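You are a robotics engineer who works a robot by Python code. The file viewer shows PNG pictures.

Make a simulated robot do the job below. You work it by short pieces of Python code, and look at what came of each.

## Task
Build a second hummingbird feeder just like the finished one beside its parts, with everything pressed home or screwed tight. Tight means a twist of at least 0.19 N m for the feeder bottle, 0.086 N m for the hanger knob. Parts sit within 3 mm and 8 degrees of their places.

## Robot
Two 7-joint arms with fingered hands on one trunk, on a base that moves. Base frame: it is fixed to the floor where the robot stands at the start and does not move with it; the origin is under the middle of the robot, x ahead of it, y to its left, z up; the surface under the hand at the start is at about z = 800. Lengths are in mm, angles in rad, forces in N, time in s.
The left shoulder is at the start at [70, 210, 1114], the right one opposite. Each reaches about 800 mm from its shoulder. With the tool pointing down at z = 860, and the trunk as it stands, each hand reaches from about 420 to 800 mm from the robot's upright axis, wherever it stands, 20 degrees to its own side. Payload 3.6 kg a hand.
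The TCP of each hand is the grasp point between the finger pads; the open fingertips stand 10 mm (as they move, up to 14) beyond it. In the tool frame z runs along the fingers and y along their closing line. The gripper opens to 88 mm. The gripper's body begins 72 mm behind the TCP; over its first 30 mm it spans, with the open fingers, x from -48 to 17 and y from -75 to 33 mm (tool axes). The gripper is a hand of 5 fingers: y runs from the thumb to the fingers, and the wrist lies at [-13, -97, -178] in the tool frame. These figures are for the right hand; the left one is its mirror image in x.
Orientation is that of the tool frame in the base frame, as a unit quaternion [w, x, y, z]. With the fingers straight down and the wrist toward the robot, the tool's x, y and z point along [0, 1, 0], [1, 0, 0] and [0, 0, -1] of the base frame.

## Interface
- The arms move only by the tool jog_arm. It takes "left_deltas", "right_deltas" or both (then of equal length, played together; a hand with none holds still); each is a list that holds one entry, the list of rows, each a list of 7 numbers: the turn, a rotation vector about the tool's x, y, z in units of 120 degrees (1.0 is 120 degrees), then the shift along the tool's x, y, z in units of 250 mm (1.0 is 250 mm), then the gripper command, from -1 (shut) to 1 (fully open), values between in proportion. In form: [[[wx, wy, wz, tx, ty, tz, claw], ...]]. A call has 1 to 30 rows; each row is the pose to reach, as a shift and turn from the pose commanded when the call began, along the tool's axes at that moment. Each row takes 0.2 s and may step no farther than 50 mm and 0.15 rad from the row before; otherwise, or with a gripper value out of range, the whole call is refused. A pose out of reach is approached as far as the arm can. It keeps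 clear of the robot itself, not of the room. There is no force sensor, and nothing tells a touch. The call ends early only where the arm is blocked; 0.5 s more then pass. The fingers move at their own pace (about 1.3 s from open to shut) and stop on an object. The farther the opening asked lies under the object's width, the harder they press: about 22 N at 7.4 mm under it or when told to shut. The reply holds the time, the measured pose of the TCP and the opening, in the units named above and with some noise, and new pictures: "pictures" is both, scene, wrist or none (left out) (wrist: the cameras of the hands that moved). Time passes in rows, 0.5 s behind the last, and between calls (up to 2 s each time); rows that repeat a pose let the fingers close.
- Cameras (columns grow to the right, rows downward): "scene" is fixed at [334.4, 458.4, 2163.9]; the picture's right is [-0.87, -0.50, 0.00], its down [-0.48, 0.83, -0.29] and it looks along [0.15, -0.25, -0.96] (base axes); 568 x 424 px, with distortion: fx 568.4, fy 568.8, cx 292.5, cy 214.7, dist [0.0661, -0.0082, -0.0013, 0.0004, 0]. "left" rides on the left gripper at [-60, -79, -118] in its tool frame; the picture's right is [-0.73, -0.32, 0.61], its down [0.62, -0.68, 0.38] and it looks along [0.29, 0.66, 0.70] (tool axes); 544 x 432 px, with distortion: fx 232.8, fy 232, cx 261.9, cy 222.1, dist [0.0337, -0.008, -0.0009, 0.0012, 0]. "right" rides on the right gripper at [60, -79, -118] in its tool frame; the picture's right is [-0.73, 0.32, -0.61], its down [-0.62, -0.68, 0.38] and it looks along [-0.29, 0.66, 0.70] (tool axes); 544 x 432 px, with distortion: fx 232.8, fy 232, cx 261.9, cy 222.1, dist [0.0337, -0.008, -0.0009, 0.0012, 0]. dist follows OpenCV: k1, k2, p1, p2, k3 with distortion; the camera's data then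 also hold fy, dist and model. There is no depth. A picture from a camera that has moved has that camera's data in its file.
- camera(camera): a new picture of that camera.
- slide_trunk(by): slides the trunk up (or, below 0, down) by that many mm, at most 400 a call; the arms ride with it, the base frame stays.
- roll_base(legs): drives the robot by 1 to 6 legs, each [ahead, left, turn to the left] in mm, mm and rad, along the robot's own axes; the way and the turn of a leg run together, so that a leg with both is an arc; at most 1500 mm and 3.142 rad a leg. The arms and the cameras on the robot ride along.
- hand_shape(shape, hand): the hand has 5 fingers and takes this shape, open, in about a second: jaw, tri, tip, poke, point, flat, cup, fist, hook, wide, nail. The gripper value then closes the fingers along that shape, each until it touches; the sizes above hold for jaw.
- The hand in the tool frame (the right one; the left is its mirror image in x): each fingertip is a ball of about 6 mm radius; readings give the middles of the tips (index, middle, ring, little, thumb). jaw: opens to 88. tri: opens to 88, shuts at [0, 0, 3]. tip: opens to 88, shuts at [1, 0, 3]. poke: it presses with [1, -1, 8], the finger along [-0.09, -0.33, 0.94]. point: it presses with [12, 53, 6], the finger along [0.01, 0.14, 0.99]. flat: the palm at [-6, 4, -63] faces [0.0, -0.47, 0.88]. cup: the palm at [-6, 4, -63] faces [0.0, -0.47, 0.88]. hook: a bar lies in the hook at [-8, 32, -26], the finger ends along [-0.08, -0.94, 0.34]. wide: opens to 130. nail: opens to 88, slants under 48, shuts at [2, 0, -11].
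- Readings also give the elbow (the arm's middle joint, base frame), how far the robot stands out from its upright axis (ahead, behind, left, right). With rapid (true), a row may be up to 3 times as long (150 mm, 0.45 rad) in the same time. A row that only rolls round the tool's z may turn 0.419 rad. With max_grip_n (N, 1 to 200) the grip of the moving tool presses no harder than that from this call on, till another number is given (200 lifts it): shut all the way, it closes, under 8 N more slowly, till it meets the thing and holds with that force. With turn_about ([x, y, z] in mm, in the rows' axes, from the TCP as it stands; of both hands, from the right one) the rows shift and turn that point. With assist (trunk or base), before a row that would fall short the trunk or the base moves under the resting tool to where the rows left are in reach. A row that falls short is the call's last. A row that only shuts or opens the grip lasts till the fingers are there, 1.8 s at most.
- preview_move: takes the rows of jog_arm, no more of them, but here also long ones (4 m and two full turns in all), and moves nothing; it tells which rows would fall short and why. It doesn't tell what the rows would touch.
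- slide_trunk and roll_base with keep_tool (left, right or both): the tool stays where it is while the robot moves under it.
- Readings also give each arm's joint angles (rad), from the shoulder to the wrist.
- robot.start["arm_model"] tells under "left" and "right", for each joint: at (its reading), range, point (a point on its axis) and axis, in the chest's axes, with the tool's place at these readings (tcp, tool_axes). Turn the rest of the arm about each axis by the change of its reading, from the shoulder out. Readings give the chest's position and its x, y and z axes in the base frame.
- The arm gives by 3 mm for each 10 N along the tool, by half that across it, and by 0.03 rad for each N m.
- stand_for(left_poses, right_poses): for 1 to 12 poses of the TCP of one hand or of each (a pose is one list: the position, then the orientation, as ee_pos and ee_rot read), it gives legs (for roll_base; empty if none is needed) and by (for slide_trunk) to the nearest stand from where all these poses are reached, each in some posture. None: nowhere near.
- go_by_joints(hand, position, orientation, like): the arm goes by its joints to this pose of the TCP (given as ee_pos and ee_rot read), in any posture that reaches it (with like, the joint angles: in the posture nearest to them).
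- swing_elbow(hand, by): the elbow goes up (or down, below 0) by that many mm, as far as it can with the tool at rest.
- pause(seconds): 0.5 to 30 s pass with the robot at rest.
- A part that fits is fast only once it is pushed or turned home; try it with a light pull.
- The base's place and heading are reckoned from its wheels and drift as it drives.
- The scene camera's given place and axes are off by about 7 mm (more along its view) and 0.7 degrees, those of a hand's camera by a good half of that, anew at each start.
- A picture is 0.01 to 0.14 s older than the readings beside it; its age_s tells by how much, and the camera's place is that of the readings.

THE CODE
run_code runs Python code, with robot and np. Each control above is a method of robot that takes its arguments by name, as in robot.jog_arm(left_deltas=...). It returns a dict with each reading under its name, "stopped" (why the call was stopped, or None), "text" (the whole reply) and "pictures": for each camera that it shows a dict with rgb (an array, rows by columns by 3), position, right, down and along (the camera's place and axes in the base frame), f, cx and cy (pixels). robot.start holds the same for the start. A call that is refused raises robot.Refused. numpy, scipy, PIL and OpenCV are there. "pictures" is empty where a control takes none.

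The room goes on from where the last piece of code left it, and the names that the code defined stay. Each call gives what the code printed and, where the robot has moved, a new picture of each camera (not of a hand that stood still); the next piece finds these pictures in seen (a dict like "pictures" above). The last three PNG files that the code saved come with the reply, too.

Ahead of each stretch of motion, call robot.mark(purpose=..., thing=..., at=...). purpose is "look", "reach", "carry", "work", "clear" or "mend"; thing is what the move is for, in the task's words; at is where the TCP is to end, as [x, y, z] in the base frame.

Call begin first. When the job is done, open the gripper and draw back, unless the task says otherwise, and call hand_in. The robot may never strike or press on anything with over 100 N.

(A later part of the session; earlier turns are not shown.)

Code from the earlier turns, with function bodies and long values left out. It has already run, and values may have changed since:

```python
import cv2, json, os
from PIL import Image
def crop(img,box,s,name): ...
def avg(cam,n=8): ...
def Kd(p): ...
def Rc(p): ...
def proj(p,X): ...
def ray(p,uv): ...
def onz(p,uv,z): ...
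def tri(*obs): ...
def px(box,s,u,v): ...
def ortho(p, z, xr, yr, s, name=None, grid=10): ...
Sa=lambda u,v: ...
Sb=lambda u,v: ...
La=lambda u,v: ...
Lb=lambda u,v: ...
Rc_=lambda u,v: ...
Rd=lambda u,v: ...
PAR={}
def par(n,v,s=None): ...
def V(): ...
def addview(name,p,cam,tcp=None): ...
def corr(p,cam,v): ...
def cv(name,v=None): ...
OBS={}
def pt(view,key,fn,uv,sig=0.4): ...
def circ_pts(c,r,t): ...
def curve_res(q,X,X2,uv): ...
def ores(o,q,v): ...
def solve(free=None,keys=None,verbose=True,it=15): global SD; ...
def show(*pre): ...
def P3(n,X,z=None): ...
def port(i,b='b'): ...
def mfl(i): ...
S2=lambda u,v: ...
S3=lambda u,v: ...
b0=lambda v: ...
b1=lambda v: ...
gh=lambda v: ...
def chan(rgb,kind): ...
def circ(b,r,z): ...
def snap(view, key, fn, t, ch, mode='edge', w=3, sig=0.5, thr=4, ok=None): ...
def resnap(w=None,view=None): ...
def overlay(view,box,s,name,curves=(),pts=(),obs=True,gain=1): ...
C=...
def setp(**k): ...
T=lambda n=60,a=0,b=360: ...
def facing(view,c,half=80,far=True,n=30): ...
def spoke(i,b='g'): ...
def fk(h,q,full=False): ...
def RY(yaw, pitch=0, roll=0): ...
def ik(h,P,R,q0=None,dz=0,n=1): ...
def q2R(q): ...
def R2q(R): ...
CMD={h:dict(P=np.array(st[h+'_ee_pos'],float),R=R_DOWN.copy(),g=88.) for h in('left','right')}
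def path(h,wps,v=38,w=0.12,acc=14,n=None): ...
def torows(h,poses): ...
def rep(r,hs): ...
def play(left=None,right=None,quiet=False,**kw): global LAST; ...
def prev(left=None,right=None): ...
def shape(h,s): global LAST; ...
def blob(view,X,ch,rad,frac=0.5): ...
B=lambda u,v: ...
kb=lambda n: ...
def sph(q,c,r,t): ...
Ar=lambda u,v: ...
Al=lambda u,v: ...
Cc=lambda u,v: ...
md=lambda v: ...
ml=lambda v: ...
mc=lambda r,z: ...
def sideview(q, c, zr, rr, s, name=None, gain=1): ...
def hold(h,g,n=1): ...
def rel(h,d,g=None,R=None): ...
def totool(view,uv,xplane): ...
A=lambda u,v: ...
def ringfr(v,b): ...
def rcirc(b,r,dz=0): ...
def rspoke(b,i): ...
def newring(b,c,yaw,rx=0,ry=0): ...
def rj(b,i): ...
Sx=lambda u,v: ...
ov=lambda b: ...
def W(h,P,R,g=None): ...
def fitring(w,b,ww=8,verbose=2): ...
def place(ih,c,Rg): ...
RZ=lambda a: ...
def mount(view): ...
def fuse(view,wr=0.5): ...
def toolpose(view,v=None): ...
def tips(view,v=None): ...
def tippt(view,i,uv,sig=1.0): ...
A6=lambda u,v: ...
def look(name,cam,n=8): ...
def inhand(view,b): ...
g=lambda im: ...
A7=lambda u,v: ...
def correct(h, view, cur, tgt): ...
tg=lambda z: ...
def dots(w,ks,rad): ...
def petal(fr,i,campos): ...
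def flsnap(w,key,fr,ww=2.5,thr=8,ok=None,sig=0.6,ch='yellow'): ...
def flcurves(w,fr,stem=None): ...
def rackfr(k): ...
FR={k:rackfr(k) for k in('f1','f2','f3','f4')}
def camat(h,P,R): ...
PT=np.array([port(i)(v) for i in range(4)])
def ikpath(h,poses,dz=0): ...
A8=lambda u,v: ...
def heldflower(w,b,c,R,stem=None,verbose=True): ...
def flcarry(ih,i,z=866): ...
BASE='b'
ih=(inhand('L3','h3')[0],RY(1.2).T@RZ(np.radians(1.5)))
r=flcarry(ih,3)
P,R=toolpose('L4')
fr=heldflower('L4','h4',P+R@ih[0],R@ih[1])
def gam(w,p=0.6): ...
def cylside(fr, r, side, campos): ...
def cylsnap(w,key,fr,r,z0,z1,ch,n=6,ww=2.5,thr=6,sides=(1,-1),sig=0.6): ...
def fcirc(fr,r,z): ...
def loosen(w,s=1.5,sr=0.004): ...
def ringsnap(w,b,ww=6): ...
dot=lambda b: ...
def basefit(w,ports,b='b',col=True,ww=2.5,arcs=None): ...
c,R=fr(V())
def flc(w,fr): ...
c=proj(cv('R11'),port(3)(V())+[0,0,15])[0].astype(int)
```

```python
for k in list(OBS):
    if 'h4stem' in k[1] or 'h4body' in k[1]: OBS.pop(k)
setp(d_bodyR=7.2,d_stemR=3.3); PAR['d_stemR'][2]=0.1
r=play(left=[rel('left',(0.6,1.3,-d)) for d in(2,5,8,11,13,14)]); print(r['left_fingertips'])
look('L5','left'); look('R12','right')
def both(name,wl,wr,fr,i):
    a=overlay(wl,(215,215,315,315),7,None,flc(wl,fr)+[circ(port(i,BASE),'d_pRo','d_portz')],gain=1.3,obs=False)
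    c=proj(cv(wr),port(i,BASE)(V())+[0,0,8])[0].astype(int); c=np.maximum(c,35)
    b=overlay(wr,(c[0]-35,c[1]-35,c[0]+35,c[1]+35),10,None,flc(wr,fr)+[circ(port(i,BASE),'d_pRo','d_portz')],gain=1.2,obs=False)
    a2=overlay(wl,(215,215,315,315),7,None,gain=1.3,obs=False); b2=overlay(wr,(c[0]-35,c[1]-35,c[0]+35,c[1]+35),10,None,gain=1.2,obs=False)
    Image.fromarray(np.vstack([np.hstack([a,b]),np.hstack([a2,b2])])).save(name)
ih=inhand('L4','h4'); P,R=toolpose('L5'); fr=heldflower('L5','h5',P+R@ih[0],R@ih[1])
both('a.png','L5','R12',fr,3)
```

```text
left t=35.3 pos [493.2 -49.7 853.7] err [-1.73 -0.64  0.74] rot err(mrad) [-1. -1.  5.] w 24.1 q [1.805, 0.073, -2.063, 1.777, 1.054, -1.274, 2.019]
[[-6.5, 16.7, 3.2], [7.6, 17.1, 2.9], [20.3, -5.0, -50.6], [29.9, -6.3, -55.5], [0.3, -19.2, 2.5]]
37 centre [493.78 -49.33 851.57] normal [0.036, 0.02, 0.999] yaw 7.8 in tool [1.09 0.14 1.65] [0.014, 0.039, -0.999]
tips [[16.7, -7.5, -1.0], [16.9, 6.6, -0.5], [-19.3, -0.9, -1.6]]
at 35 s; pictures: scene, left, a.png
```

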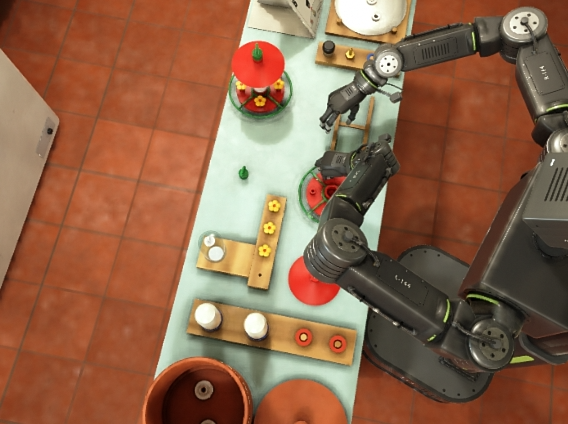

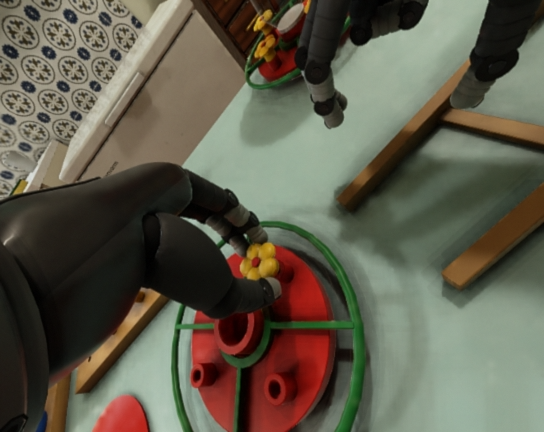

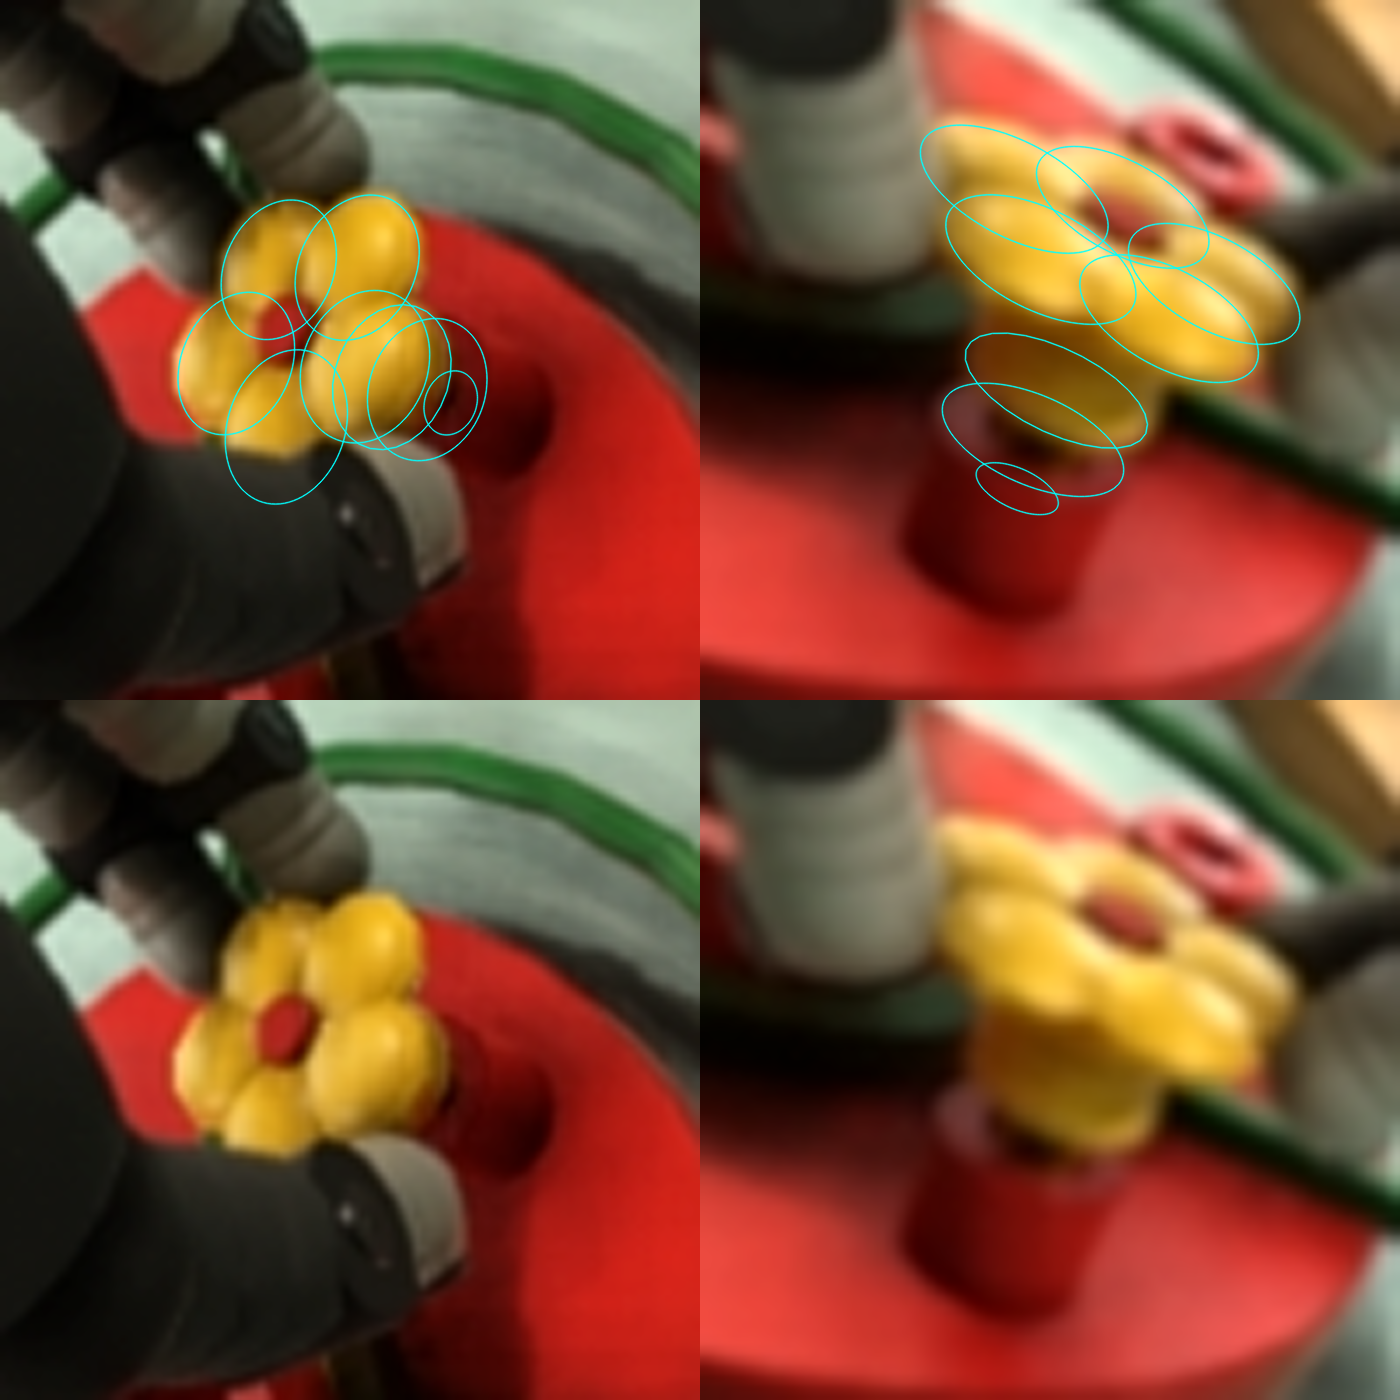

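```python
robot.mark(purpose='work',thing='flower: press home',at=[492.3,-50.7,848.5])
r=play(left=[rel('left',(-0.7,-1.0,-d)) for d in(1.5,3,4.5,5.5)]); print(r['left_fingertips'])
look('L6','left'); look('R13','right')
P,R=toolpose('L6'); fr=heldflower('L6','h6',P+R@ih[0],R@ih[1])
both('a.png','L6','R13',fr,3)
```

```text
left t=36.6 pos [493.3 -51.8 848.8] err [-0.93 -1.74  1.34] rot err(mrad) [ 0. -2.  4.] w 24.5 q [1.792, 0.068, -2.068, 1.772, 1.042, -1.272, 2.026]
[[-6.5, 16.7, 3.2], [7.6, 17.1, 2.9], [20.3, -5.0, -50.6], [29.9, -6.3, -55.5], [-0.7, -19.0, 2.2]]
42 centre [493.26 -50.77 847.12] normal [0.02, -0.004, 1.0] yaw 7.3 in tool [0.92 0.1  1.07] [-0.006, 0.02, -1.0]
tips [[16.8, -7.2, -1.7], [16.9, 6.9, -1.5], [-19.0, -1.9, -1.5]]
at 37 s; pictures: scene, left, a.png
```

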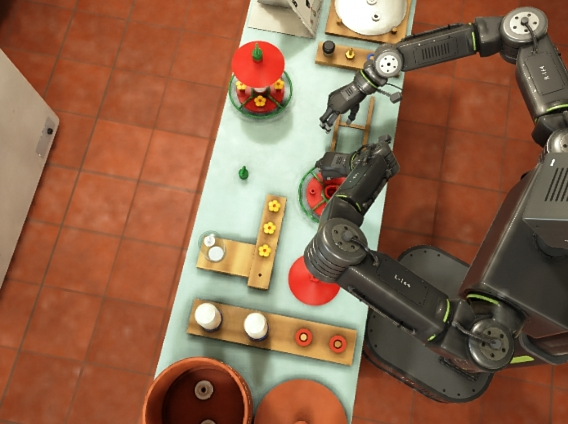

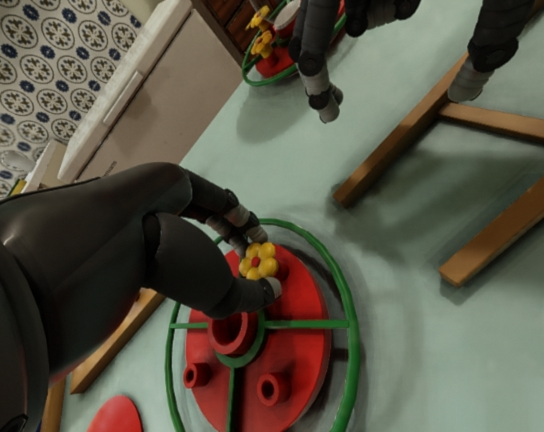

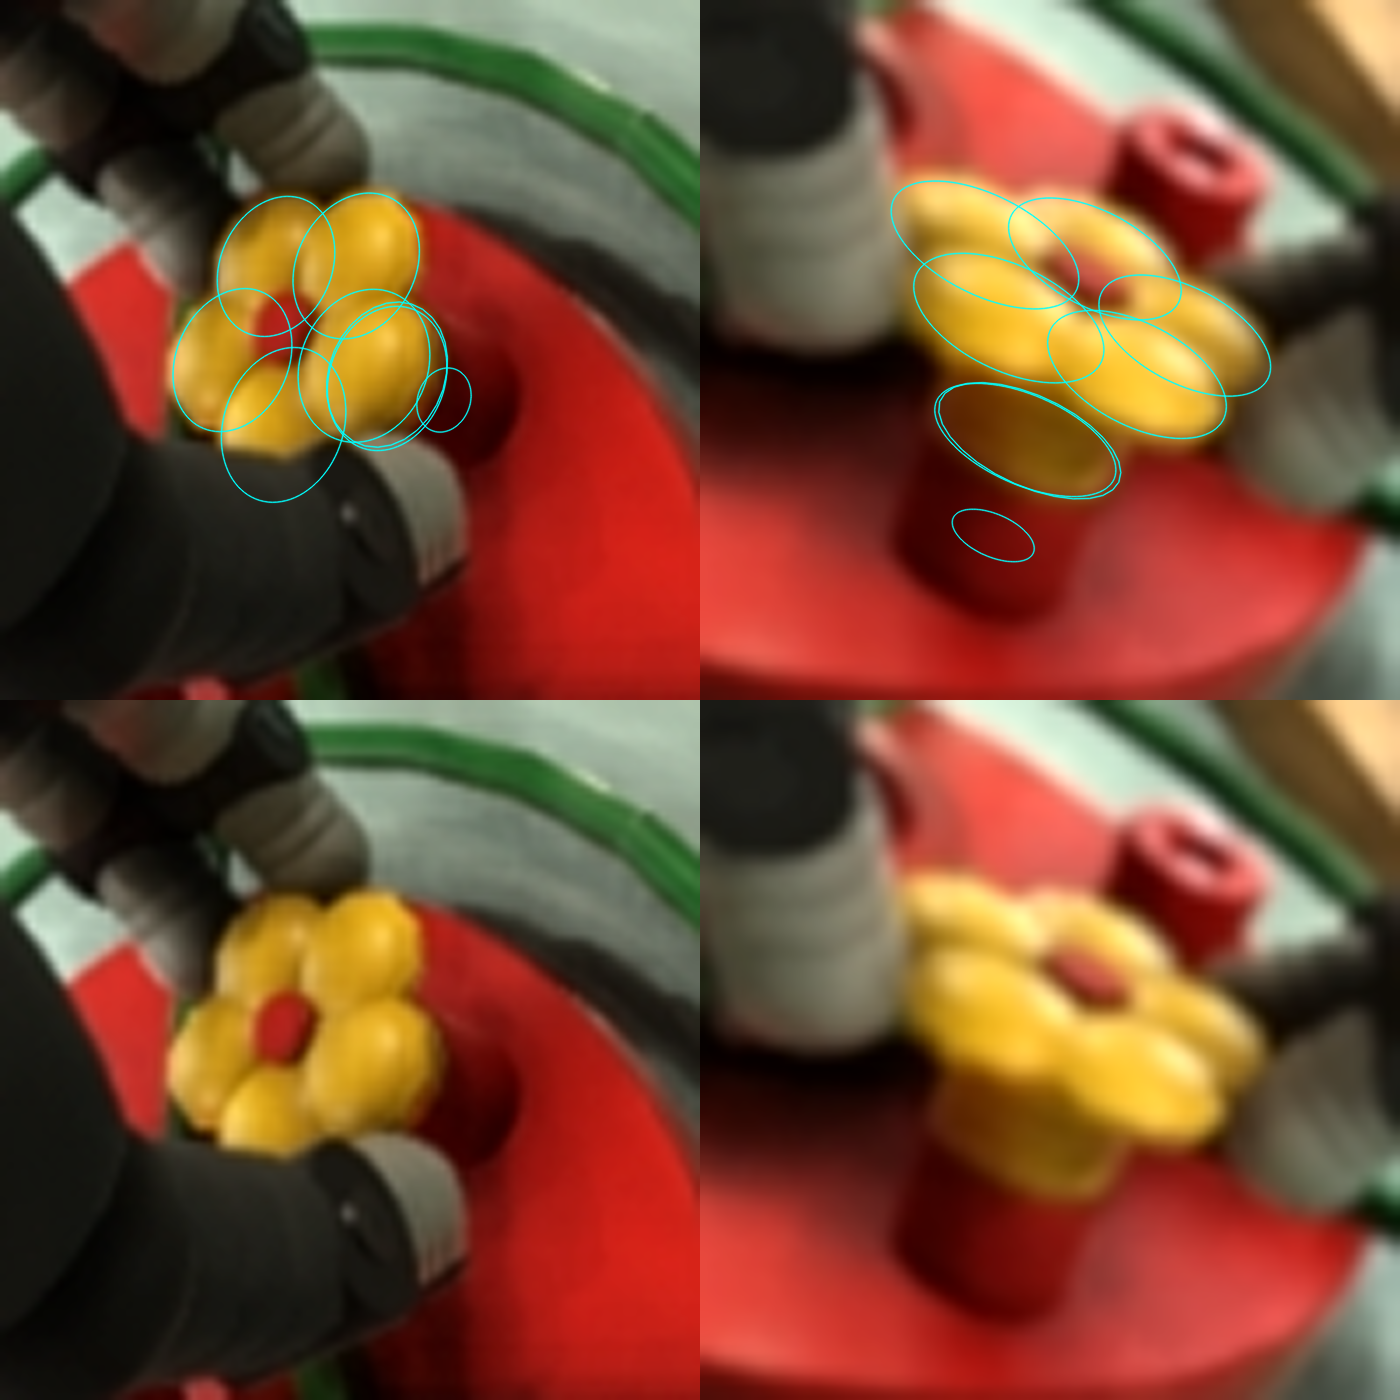

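```python
r=play(left=[rel('left',(0,0,-d)) for d in(1,2,2)]); print(r['left_fingertips'])
look('L7','left'); look('R14','right')
r=play(left=[rel('left',(0,0,d)) for d in(2,4,5)]); print(r['left_fingertips'])
look('L8','left'); look('R15','right')
c=proj(cv('R15'),port(3)(V())+[0,0,8])[0].astype(int)
ims=[overlay(w,(c[0]-30,c[1]-30,c[0]+30,c[1]+45),8,None,gain=1.2,obs=False) for w in('R13','R14','R15')]
ims2=[overlay(w,(230,230,290,290),8,None,gain=1.2,obs=False) for w in('L6','L7','L8')]
Image.fromarray(np.vstack([np.hstack(ims),np.hstack(ims2)])).save('a.png')
```

```text
left t=37.9 pos [491.9 -51.6 846.7] err [-2.33 -1.54  1.24] rot err(mrad) [ 2. -0.  5.] w 25.0 q [1.81, 0.059, -2.082, 1.772, 1.056, -1.258, 2.035]
[[-6.5, 16.7, 3.2], [7.6, 17.1, 2.9], [21.6, -4.0, -51.8], [32.1, -6.0, -56.0], [-0.7, -19.0, 2.2]]
left t=39.1 pos [494.  -50.6 849.1] err [-0.23 -0.54 -1.36] rot err(mrad) [-1. -1.  5.] w 23.9 q [1.817, 0.065, -2.075, 1.778, 1.063, -1.264, 2.03]
[[-6.5, 16.7, 3.2], [7.2, 17.2, 2.9], [20.9, -5.3, -51.8], [30.3, -6.5, -55.5], [0.8, -19.1, 2.2]]
at 39 s; pictures: scene, a.png
```

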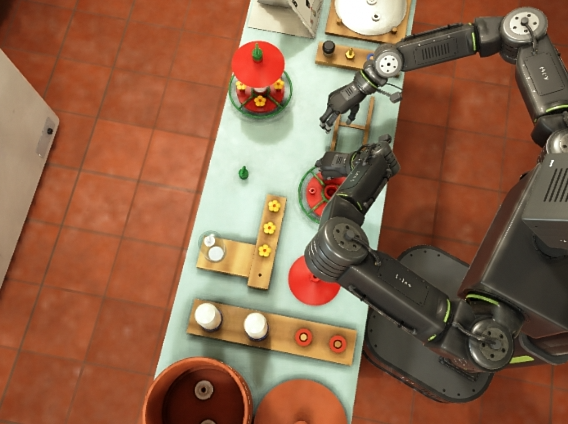

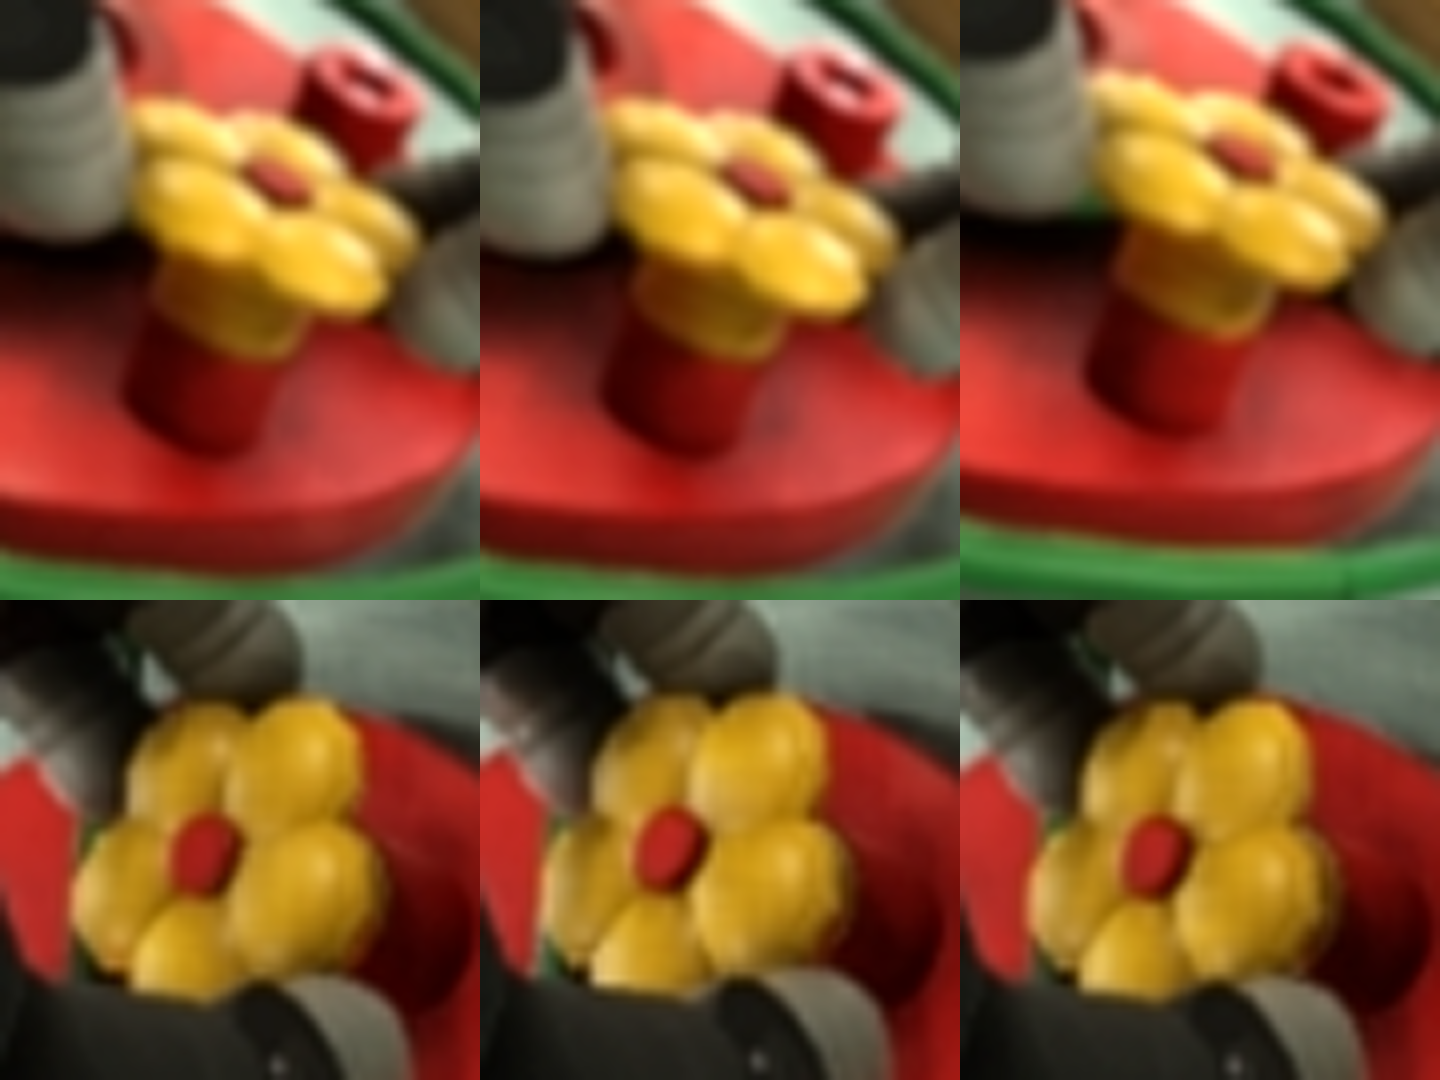

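```python
def cmdrow(P,g,R=None): return (np.array(P,float),CMD['left']['R'] if R is None else R,g)
P0=CMD['left']['P']+[0,0,-3.2]     # flower seated, no load
def toppress(P0,extra=0):
    # P0: command at which the held flower is just seated
    up=lambda d,g: cmdrow(P0+[0,0,d],g)
    return [up(0,33),up(0,33),up(6,33),up(14,33),up(16,33),up(16,2),up(12,2),up(9,2),up(7,2),up(5.5-extra,2),up(5.5-extra,2)]
r=play(left=[cmdrow(P0+[0,0,1],21),cmdrow(P0,21)]+toppress(P0),max_grip_n=8); print(r['left_fingertips'])
look('L9','left'); look('R16','right')
ims=[overlay(w,(c[0]-35,c[1]-40,c[0]+35,c[1]+45),8,None,gain=1.2,obs=False) for w in('R14','R16')]
Image.fromarray(np.hstack(ims)).save('a.png')
```

```text
left t=44.4 pos [494.2 -52.1 858.9] err [-0.03 -2.04  6.14] rot err(mrad) [-1. -3.  1.] w 0.4 q [1.822, 0.075, -2.058, 1.78, 1.07, -1.271, 2.014]
[[-6.3, 5.9, 3.8], [6.6, 6.3, 3.5], [20.2, -5.1, -45.8], [30.0, -7.3, -51.7], [0.2, -6.9, 2.1]]
at 44 s; pictures: scene, left, a.png
```

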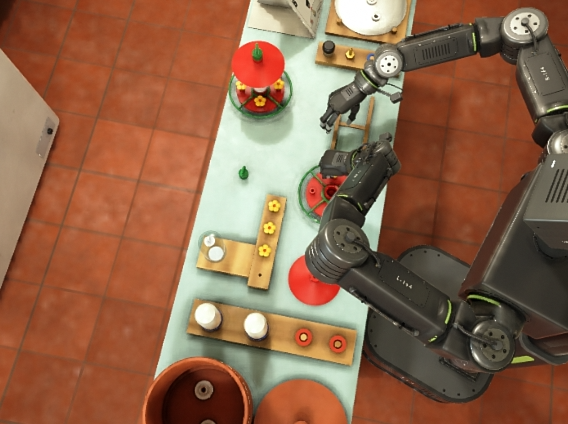

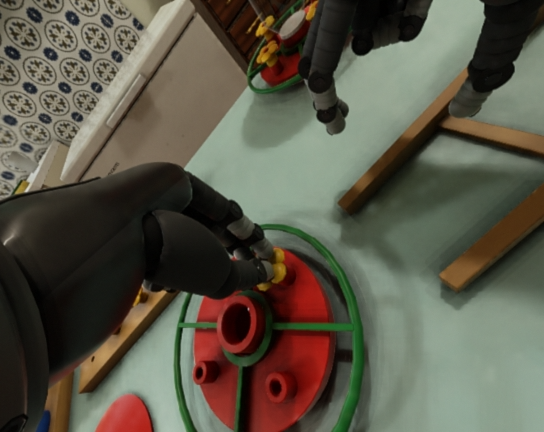

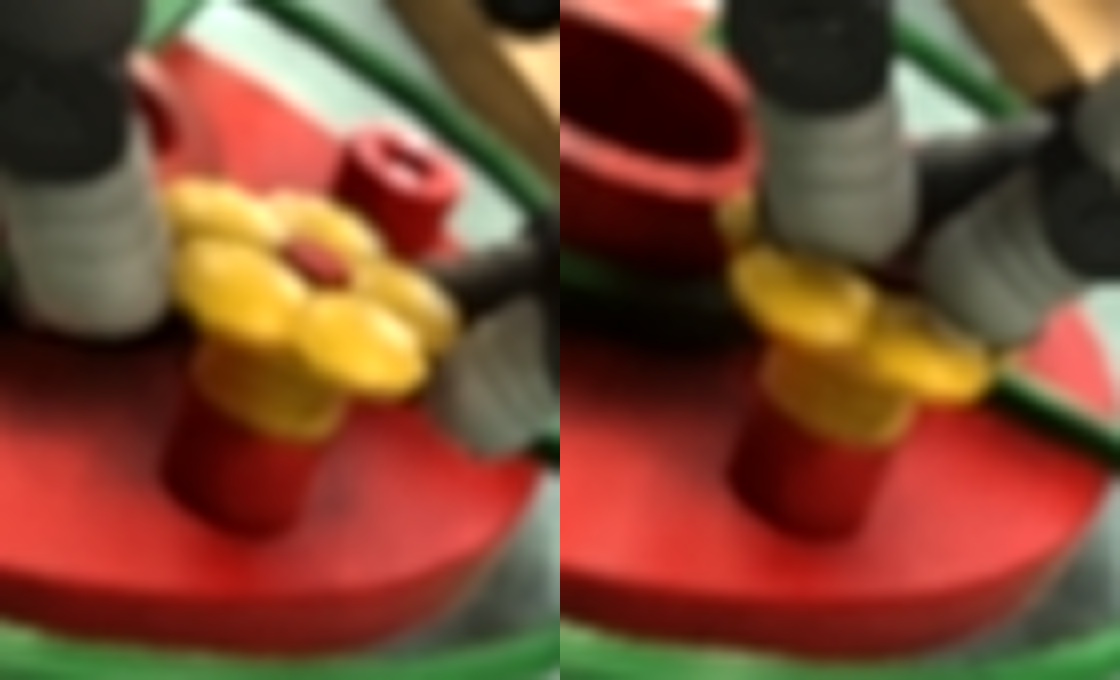

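```python
def gopick(k):
    v=V(); c,R=FR[k](v); Pg=c+[0,0,3.3]
    robot.mark(purpose='reach',thing='next flower',at=Pg.tolist())
    P1=CMD['left']['P']; d=Pg-P1; d[2]=0; d/=np.linalg.norm(d); Rg=RY(np.degrees(v[k+'_yaw']))
    p=path('left',[(P1+[0,0,14],None,10),(P1+d*25+[0,0,26],None,41),W('left',Pg-d*20+[0,0,38],Rg,41),W('left',Pg+[0,0,17],Rg,41),W('left',Pg,Rg,41)],v=34,acc=12)
    return play(left=p+p[-1:],max_grip_n=8)
def checkpick(w,k):
    look(w,'left'); loosen(w,1.0); dots(w,[k],8)
    for it in range(2):
        flsnap(w,k,FR[k],3); solve(free=lambda n:n.startswith((w+'_',k+'_')),keys=lambda q:q[1].startswith(k),verbose=False)
    c,R=FR[k](V()); P,Rt=toolpose(w); print('tips',((tips(w)[[0,1,4]]-c)@R).round(1).tolist(),'tcp-flower',P-c); return P-c
r=gopick('f3'); e=checkpick('L10','f3')
look('R17','right')
overlay('L10',(200,190,330,330),6,'a.png',flcurves('L10',FR['f3'])+[sph(cv('L10'),c,5.5,T(40)) for c in tips('L10')[[0,1,4]]],gain=1.4)
overlay('R17',(0,50,230,210),6,'b.png',[C[k] for k in C if k[:2] in('po','pi','co','ri') and k!='ring']+ov('g9'))
```

```text
left t=48.1 pos [539.8 204.7 831.9] err [-1.51 -1.25 -0.68] rot err(mrad) [ 0.  1. -0.] w 39.7 q [1.763, 0.874, -2.147, 1.955, 0.798, -0.925, 1.464]
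tips [[26.2, -6.8, -1.0], [26.4, 6.7, -2.1], [-26.6, 0.9, -0.4]] tcp-flower [0.25 0.29 1.65]
at 48 s; pictures: scene, left, a.png, b.png
```

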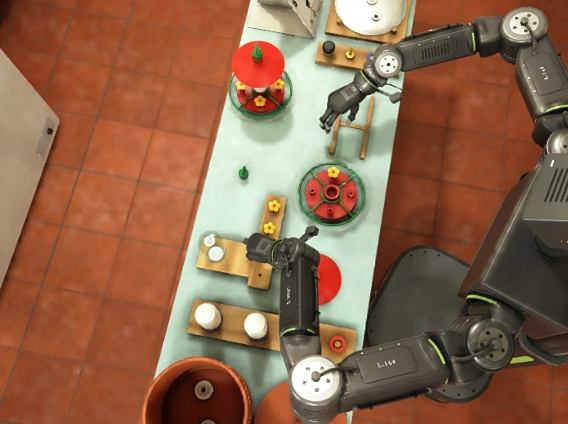

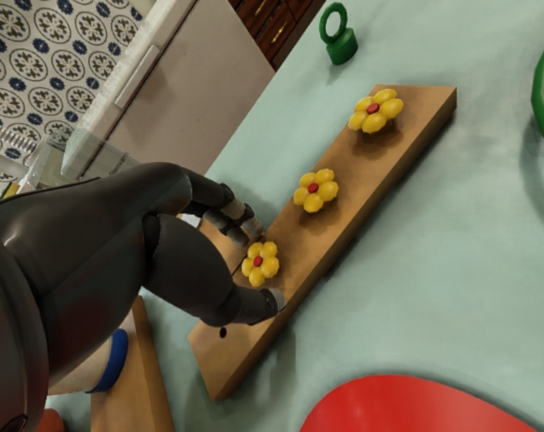

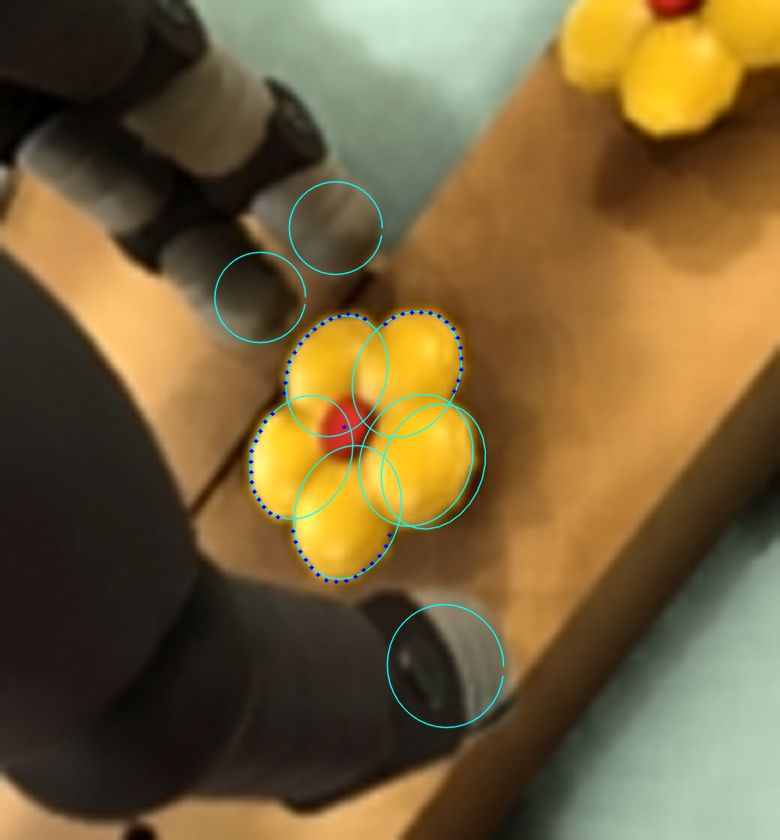

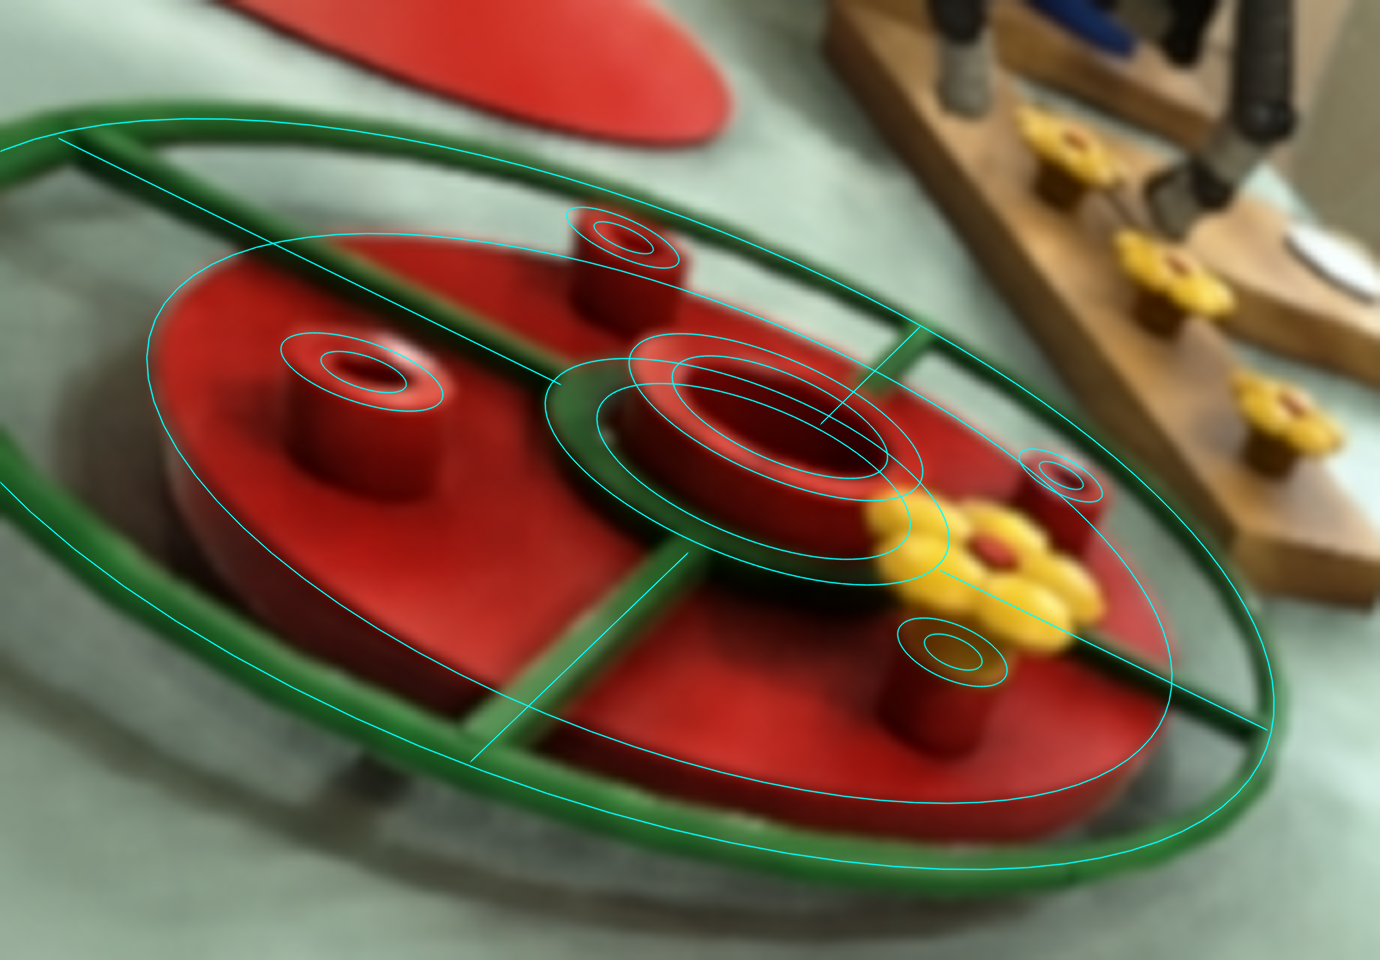

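```python
def grip(e,w,k,hb):
    d=np.array([0,0,2.7])-e
    r=play(left=[rel('left',d,21)]*6,max_grip_n=4); look(w,'left'); heldflower(w,hb,*FR[k](V()))
    t=np.array(r['left_fingertips']); gap=(t[0,1]+t[1,1])/2-t[4,1]; print('gap',gap); assert 34<gap<41
    return (inhand(w,hb)[0],RY(0).T@RZ(0))
def newbase(b):
    global BASE
    v=V()
    for n,s in(('x',1.0),('y',1.0),('yaw',0.015)): par(b+'_'+n,v[BASE+'_'+n],s)
    BASE=b
def align(wl,wr,hb,ih,i,free):
    look(wl,'left'); look(wr,'right'); loosen(wl); loosen(wr,0.8,0.002); P,R=toolpose(wl)
    fr=heldflower(wl,hb,P+R@ih[0],R@ih[1],verbose=False); g_=hb+'g'; c,Rg=ringfr(V(),'g9'); newring(g_,c,V()['g9_yaw']); 
    for n in('rx','ry'): PAR[g_+'_'+n][2]=0.005
    PAR[g_+'_z'][2]=0.2
    pc=port(i,BASE)(V()); fl=lambda n:n.startswith((wl+'_',wr+'_',hb+'_',g_+'_',BASE+'_')); ks=lambda k:k[0] in(wl,wr)
    for it in range(3):
        basefit(wl,[j for j in free if j!=i and vis(wl,port(j,BASE)(V()))],BASE,col=False,arcs=visarc(wl,circ(BASE,'d_rimR','d_rimz')),ww=3.5 if it==0 else 2.5)
        snap(wl,'ring',rcirc(g_,'d_ringR'),T(100),'green','ridge',7,thr=2,sig=0.8)
        basefit(wr,free,BASE,col=T(20,60,200),arcs=T(24,0,160),ww=2.5); ringsnap(wr,g_,7)
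        pt(wr,hb+'dot',dot(hb),blob(wr,dot(hb)(V()),'red',3.5),0.6)
        if it:
            flsnap(wl,hb,fr,2); flsnap(wr,hb,fr,2,sig=0.9)
            snap(wr,hb+'tip',fcirc(fr,'d_stemR','d_tip'),facing(wr,pc,70,False,8),'G','edge',2.5); snap(wl,hb+'tip',fcirc(fr,'d_stemR','d_tip'),facing(wl,pc,60,False,7),'G','edge',2.5)
        solve(free=fl,keys=ks,verbose=2.4 if it==2 else False)
    show(BASE+'_',hb+'_',wl+'_nt',wr+'_nt'); c,R=fr(V()); tip=c+R[:,2]*V()['d_tip']; pc=port(i,BASE)(V())
    print('tip-port',tip-pc,'head-port',c-pc,'tool-cmd',toolpose(wl)[0]-CMD['left']['P'])
    both('a.png',wl,wr,fr,i); return tip-pc,c-pc
hm=np.zeros((432,544),np.uint8); cv2.fillPoly(hm,[np.array([(0,195),(165,155),(235,185),(275,235),(290,300),(230,325),(160,305),(60,400),(40,431),(0,431)])],1)
def vis(w,X):
    u=proj(cv(w),X)[0]; return 8<u[0]<535 and 8<u[1]<424 and not hm[int(u[1])-6:int(u[1])+7,int(u[0])-6:int(u[0])+7].any()
def visarc(w,fn):
    v=V(); t=facing(w,(v[BASE+'_x'],v[BASE+'_y']),90,n=40); return np.array([x for x in t if vis(w,fn(v,[x])[0])]+[0.])
ih=grip(e,'L11','f3','h11'); newbase('b2')
r=flcarry(ih,2,864)
et,eh=align('L12','R18','h12',ih,2,(0,1,2))
```

```text
left t=49.9 pos [539.1 203.1 834. ] err [-1.96 -2.56  0.37] rot err(mrad) [ 0.  1. -0.] w 25.9 q [1.766, 0.874, -2.145, 1.958, 0.801, -0.929, 1.464]
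42 centre [539.56 204.99 831.6 ] normal [0.029, -0.02, 0.999] yaw 1.9 in tool [ 1.36 -0.25  2.76] [-0.02, 0.03, -0.999]
tips [[15.5, -8.1, 0.6], [16.9, 5.5, 0.0], [-20.1, -1.5, 0.9]]
gap 36.3
left t=53.6 pos [429.1 -30.3 865.1] err [-1.36 -0.82 -1.06] rot err(mrad) [ 3.  4. -1.] w 22.6 q [1.977, 0.059, -2.135, 2.053, 1.114, -1.271, 2.257]
   ('R18', 'pi1') rms 1.35 10
b2_x=472.2(0.6); b2_y=-7.4(0.7); b2_yaw=0.4415(0.0055); L12_ntx=-0.9(0.7); L12_nty=-1.0(0.8); L12_ntz=0.9(0.5); R18_ntx=-0.1(0.6); R18_nty=0.2(0.6); R18_ntz=-0.0(0.4); h12_x=428.1(0.6); h12_y=-31.1(0.8); h12_z=863.1(0.3); h12_yaw=0.1317(0.0171); h12_rx=0.0170(0.0084); h12_ry=-0.0267(0.0092)
tip-port [-0.23 -2.81  5.86] head-port [-0.87 -3.22 29.73] tool-cmd [-1.63 -2.65  0.04]
at 54 s; pictures: scene, left, a.png
```

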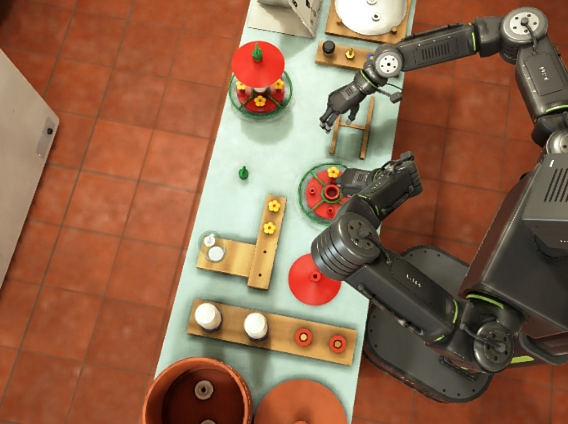

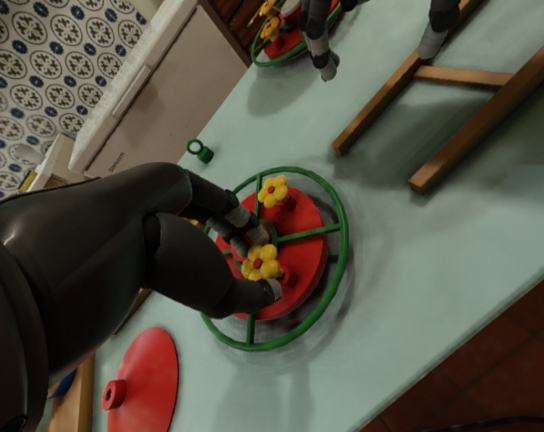

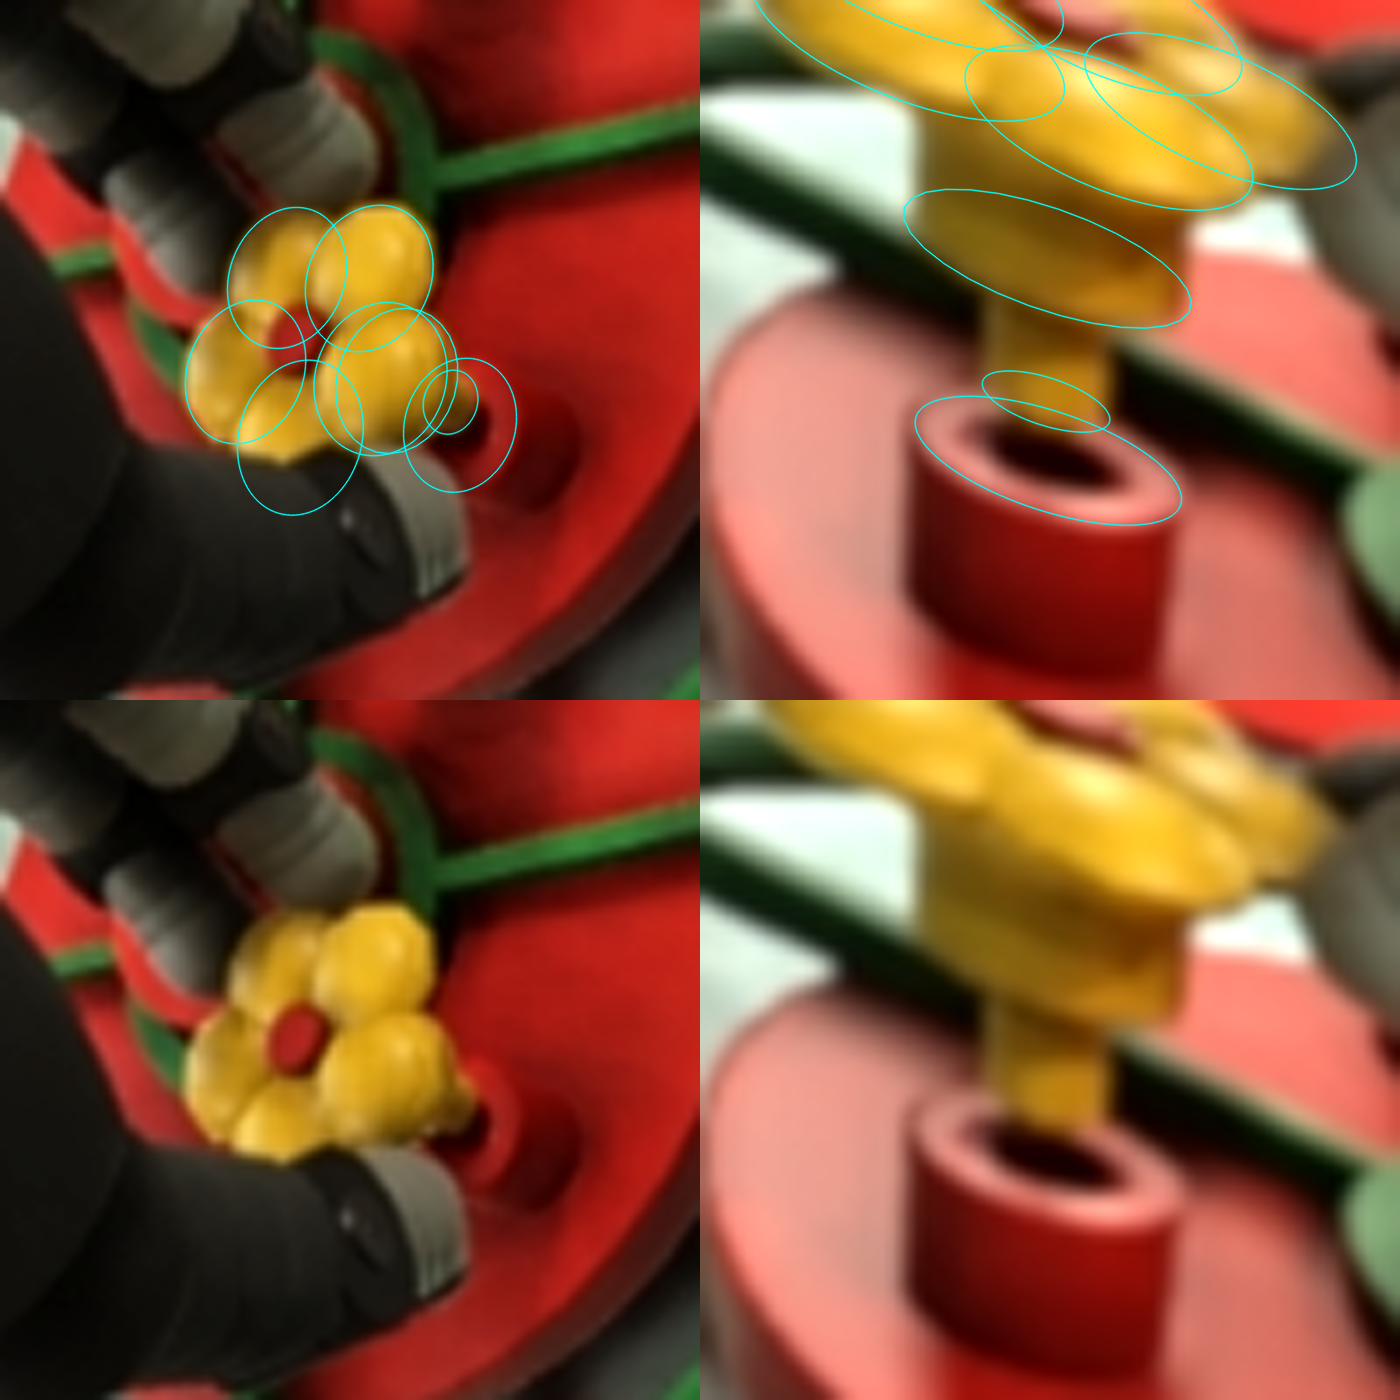

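```python
ih=inhand('L12','h12')
r=play(left=[rel('left',(0.4,2.2,-d)) for d in(2,3.5)])
et,eh=align('L13','R19','h13',ih,2,(0,1))
```

```text
left t=55.0 pos [429.1 -29.1 864.4] err [-1.76 -1.82  1.74] rot err(mrad) [3. 4. 3.] w 22.6 q [1.972, 0.063, -2.142, 2.056, 1.105, -1.272, 2.264]
   ('L13', 'ring') rms 269.94 70
   ('R19', 'pi1') rms 1.89 4
   ('R19', 'ring') rms 155.66 70
   ('R19', 'h13pe4') rms 1.77 3
b2_x=472.3(0.6); b2_y=-7.8(0.7); b2_yaw=0.4576(0.0093); L13_ntx=-0.5(0.7); L13_nty=-0.5(0.7); L13_ntz=0.2(0.5); R19_ntx=-0.4(0.6); R19_nty=0.2(0.7); R19_ntz=0.2(0.5); h13_x=428.6(0.6); h13_y=-28.2(0.8); h13_z=859.8(0.4); h13_yaw=0.1265(0.0179); h13_rx=0.0216(0.0092); h13_ry=-0.0006(0.0096)
tip-port [-0.75  1.19  2.59] head-port [-0.77  0.67 26.47] tool-cmd [-2.32 -2.56  1.12]
at 55 s; pictures: scene, a.png
```

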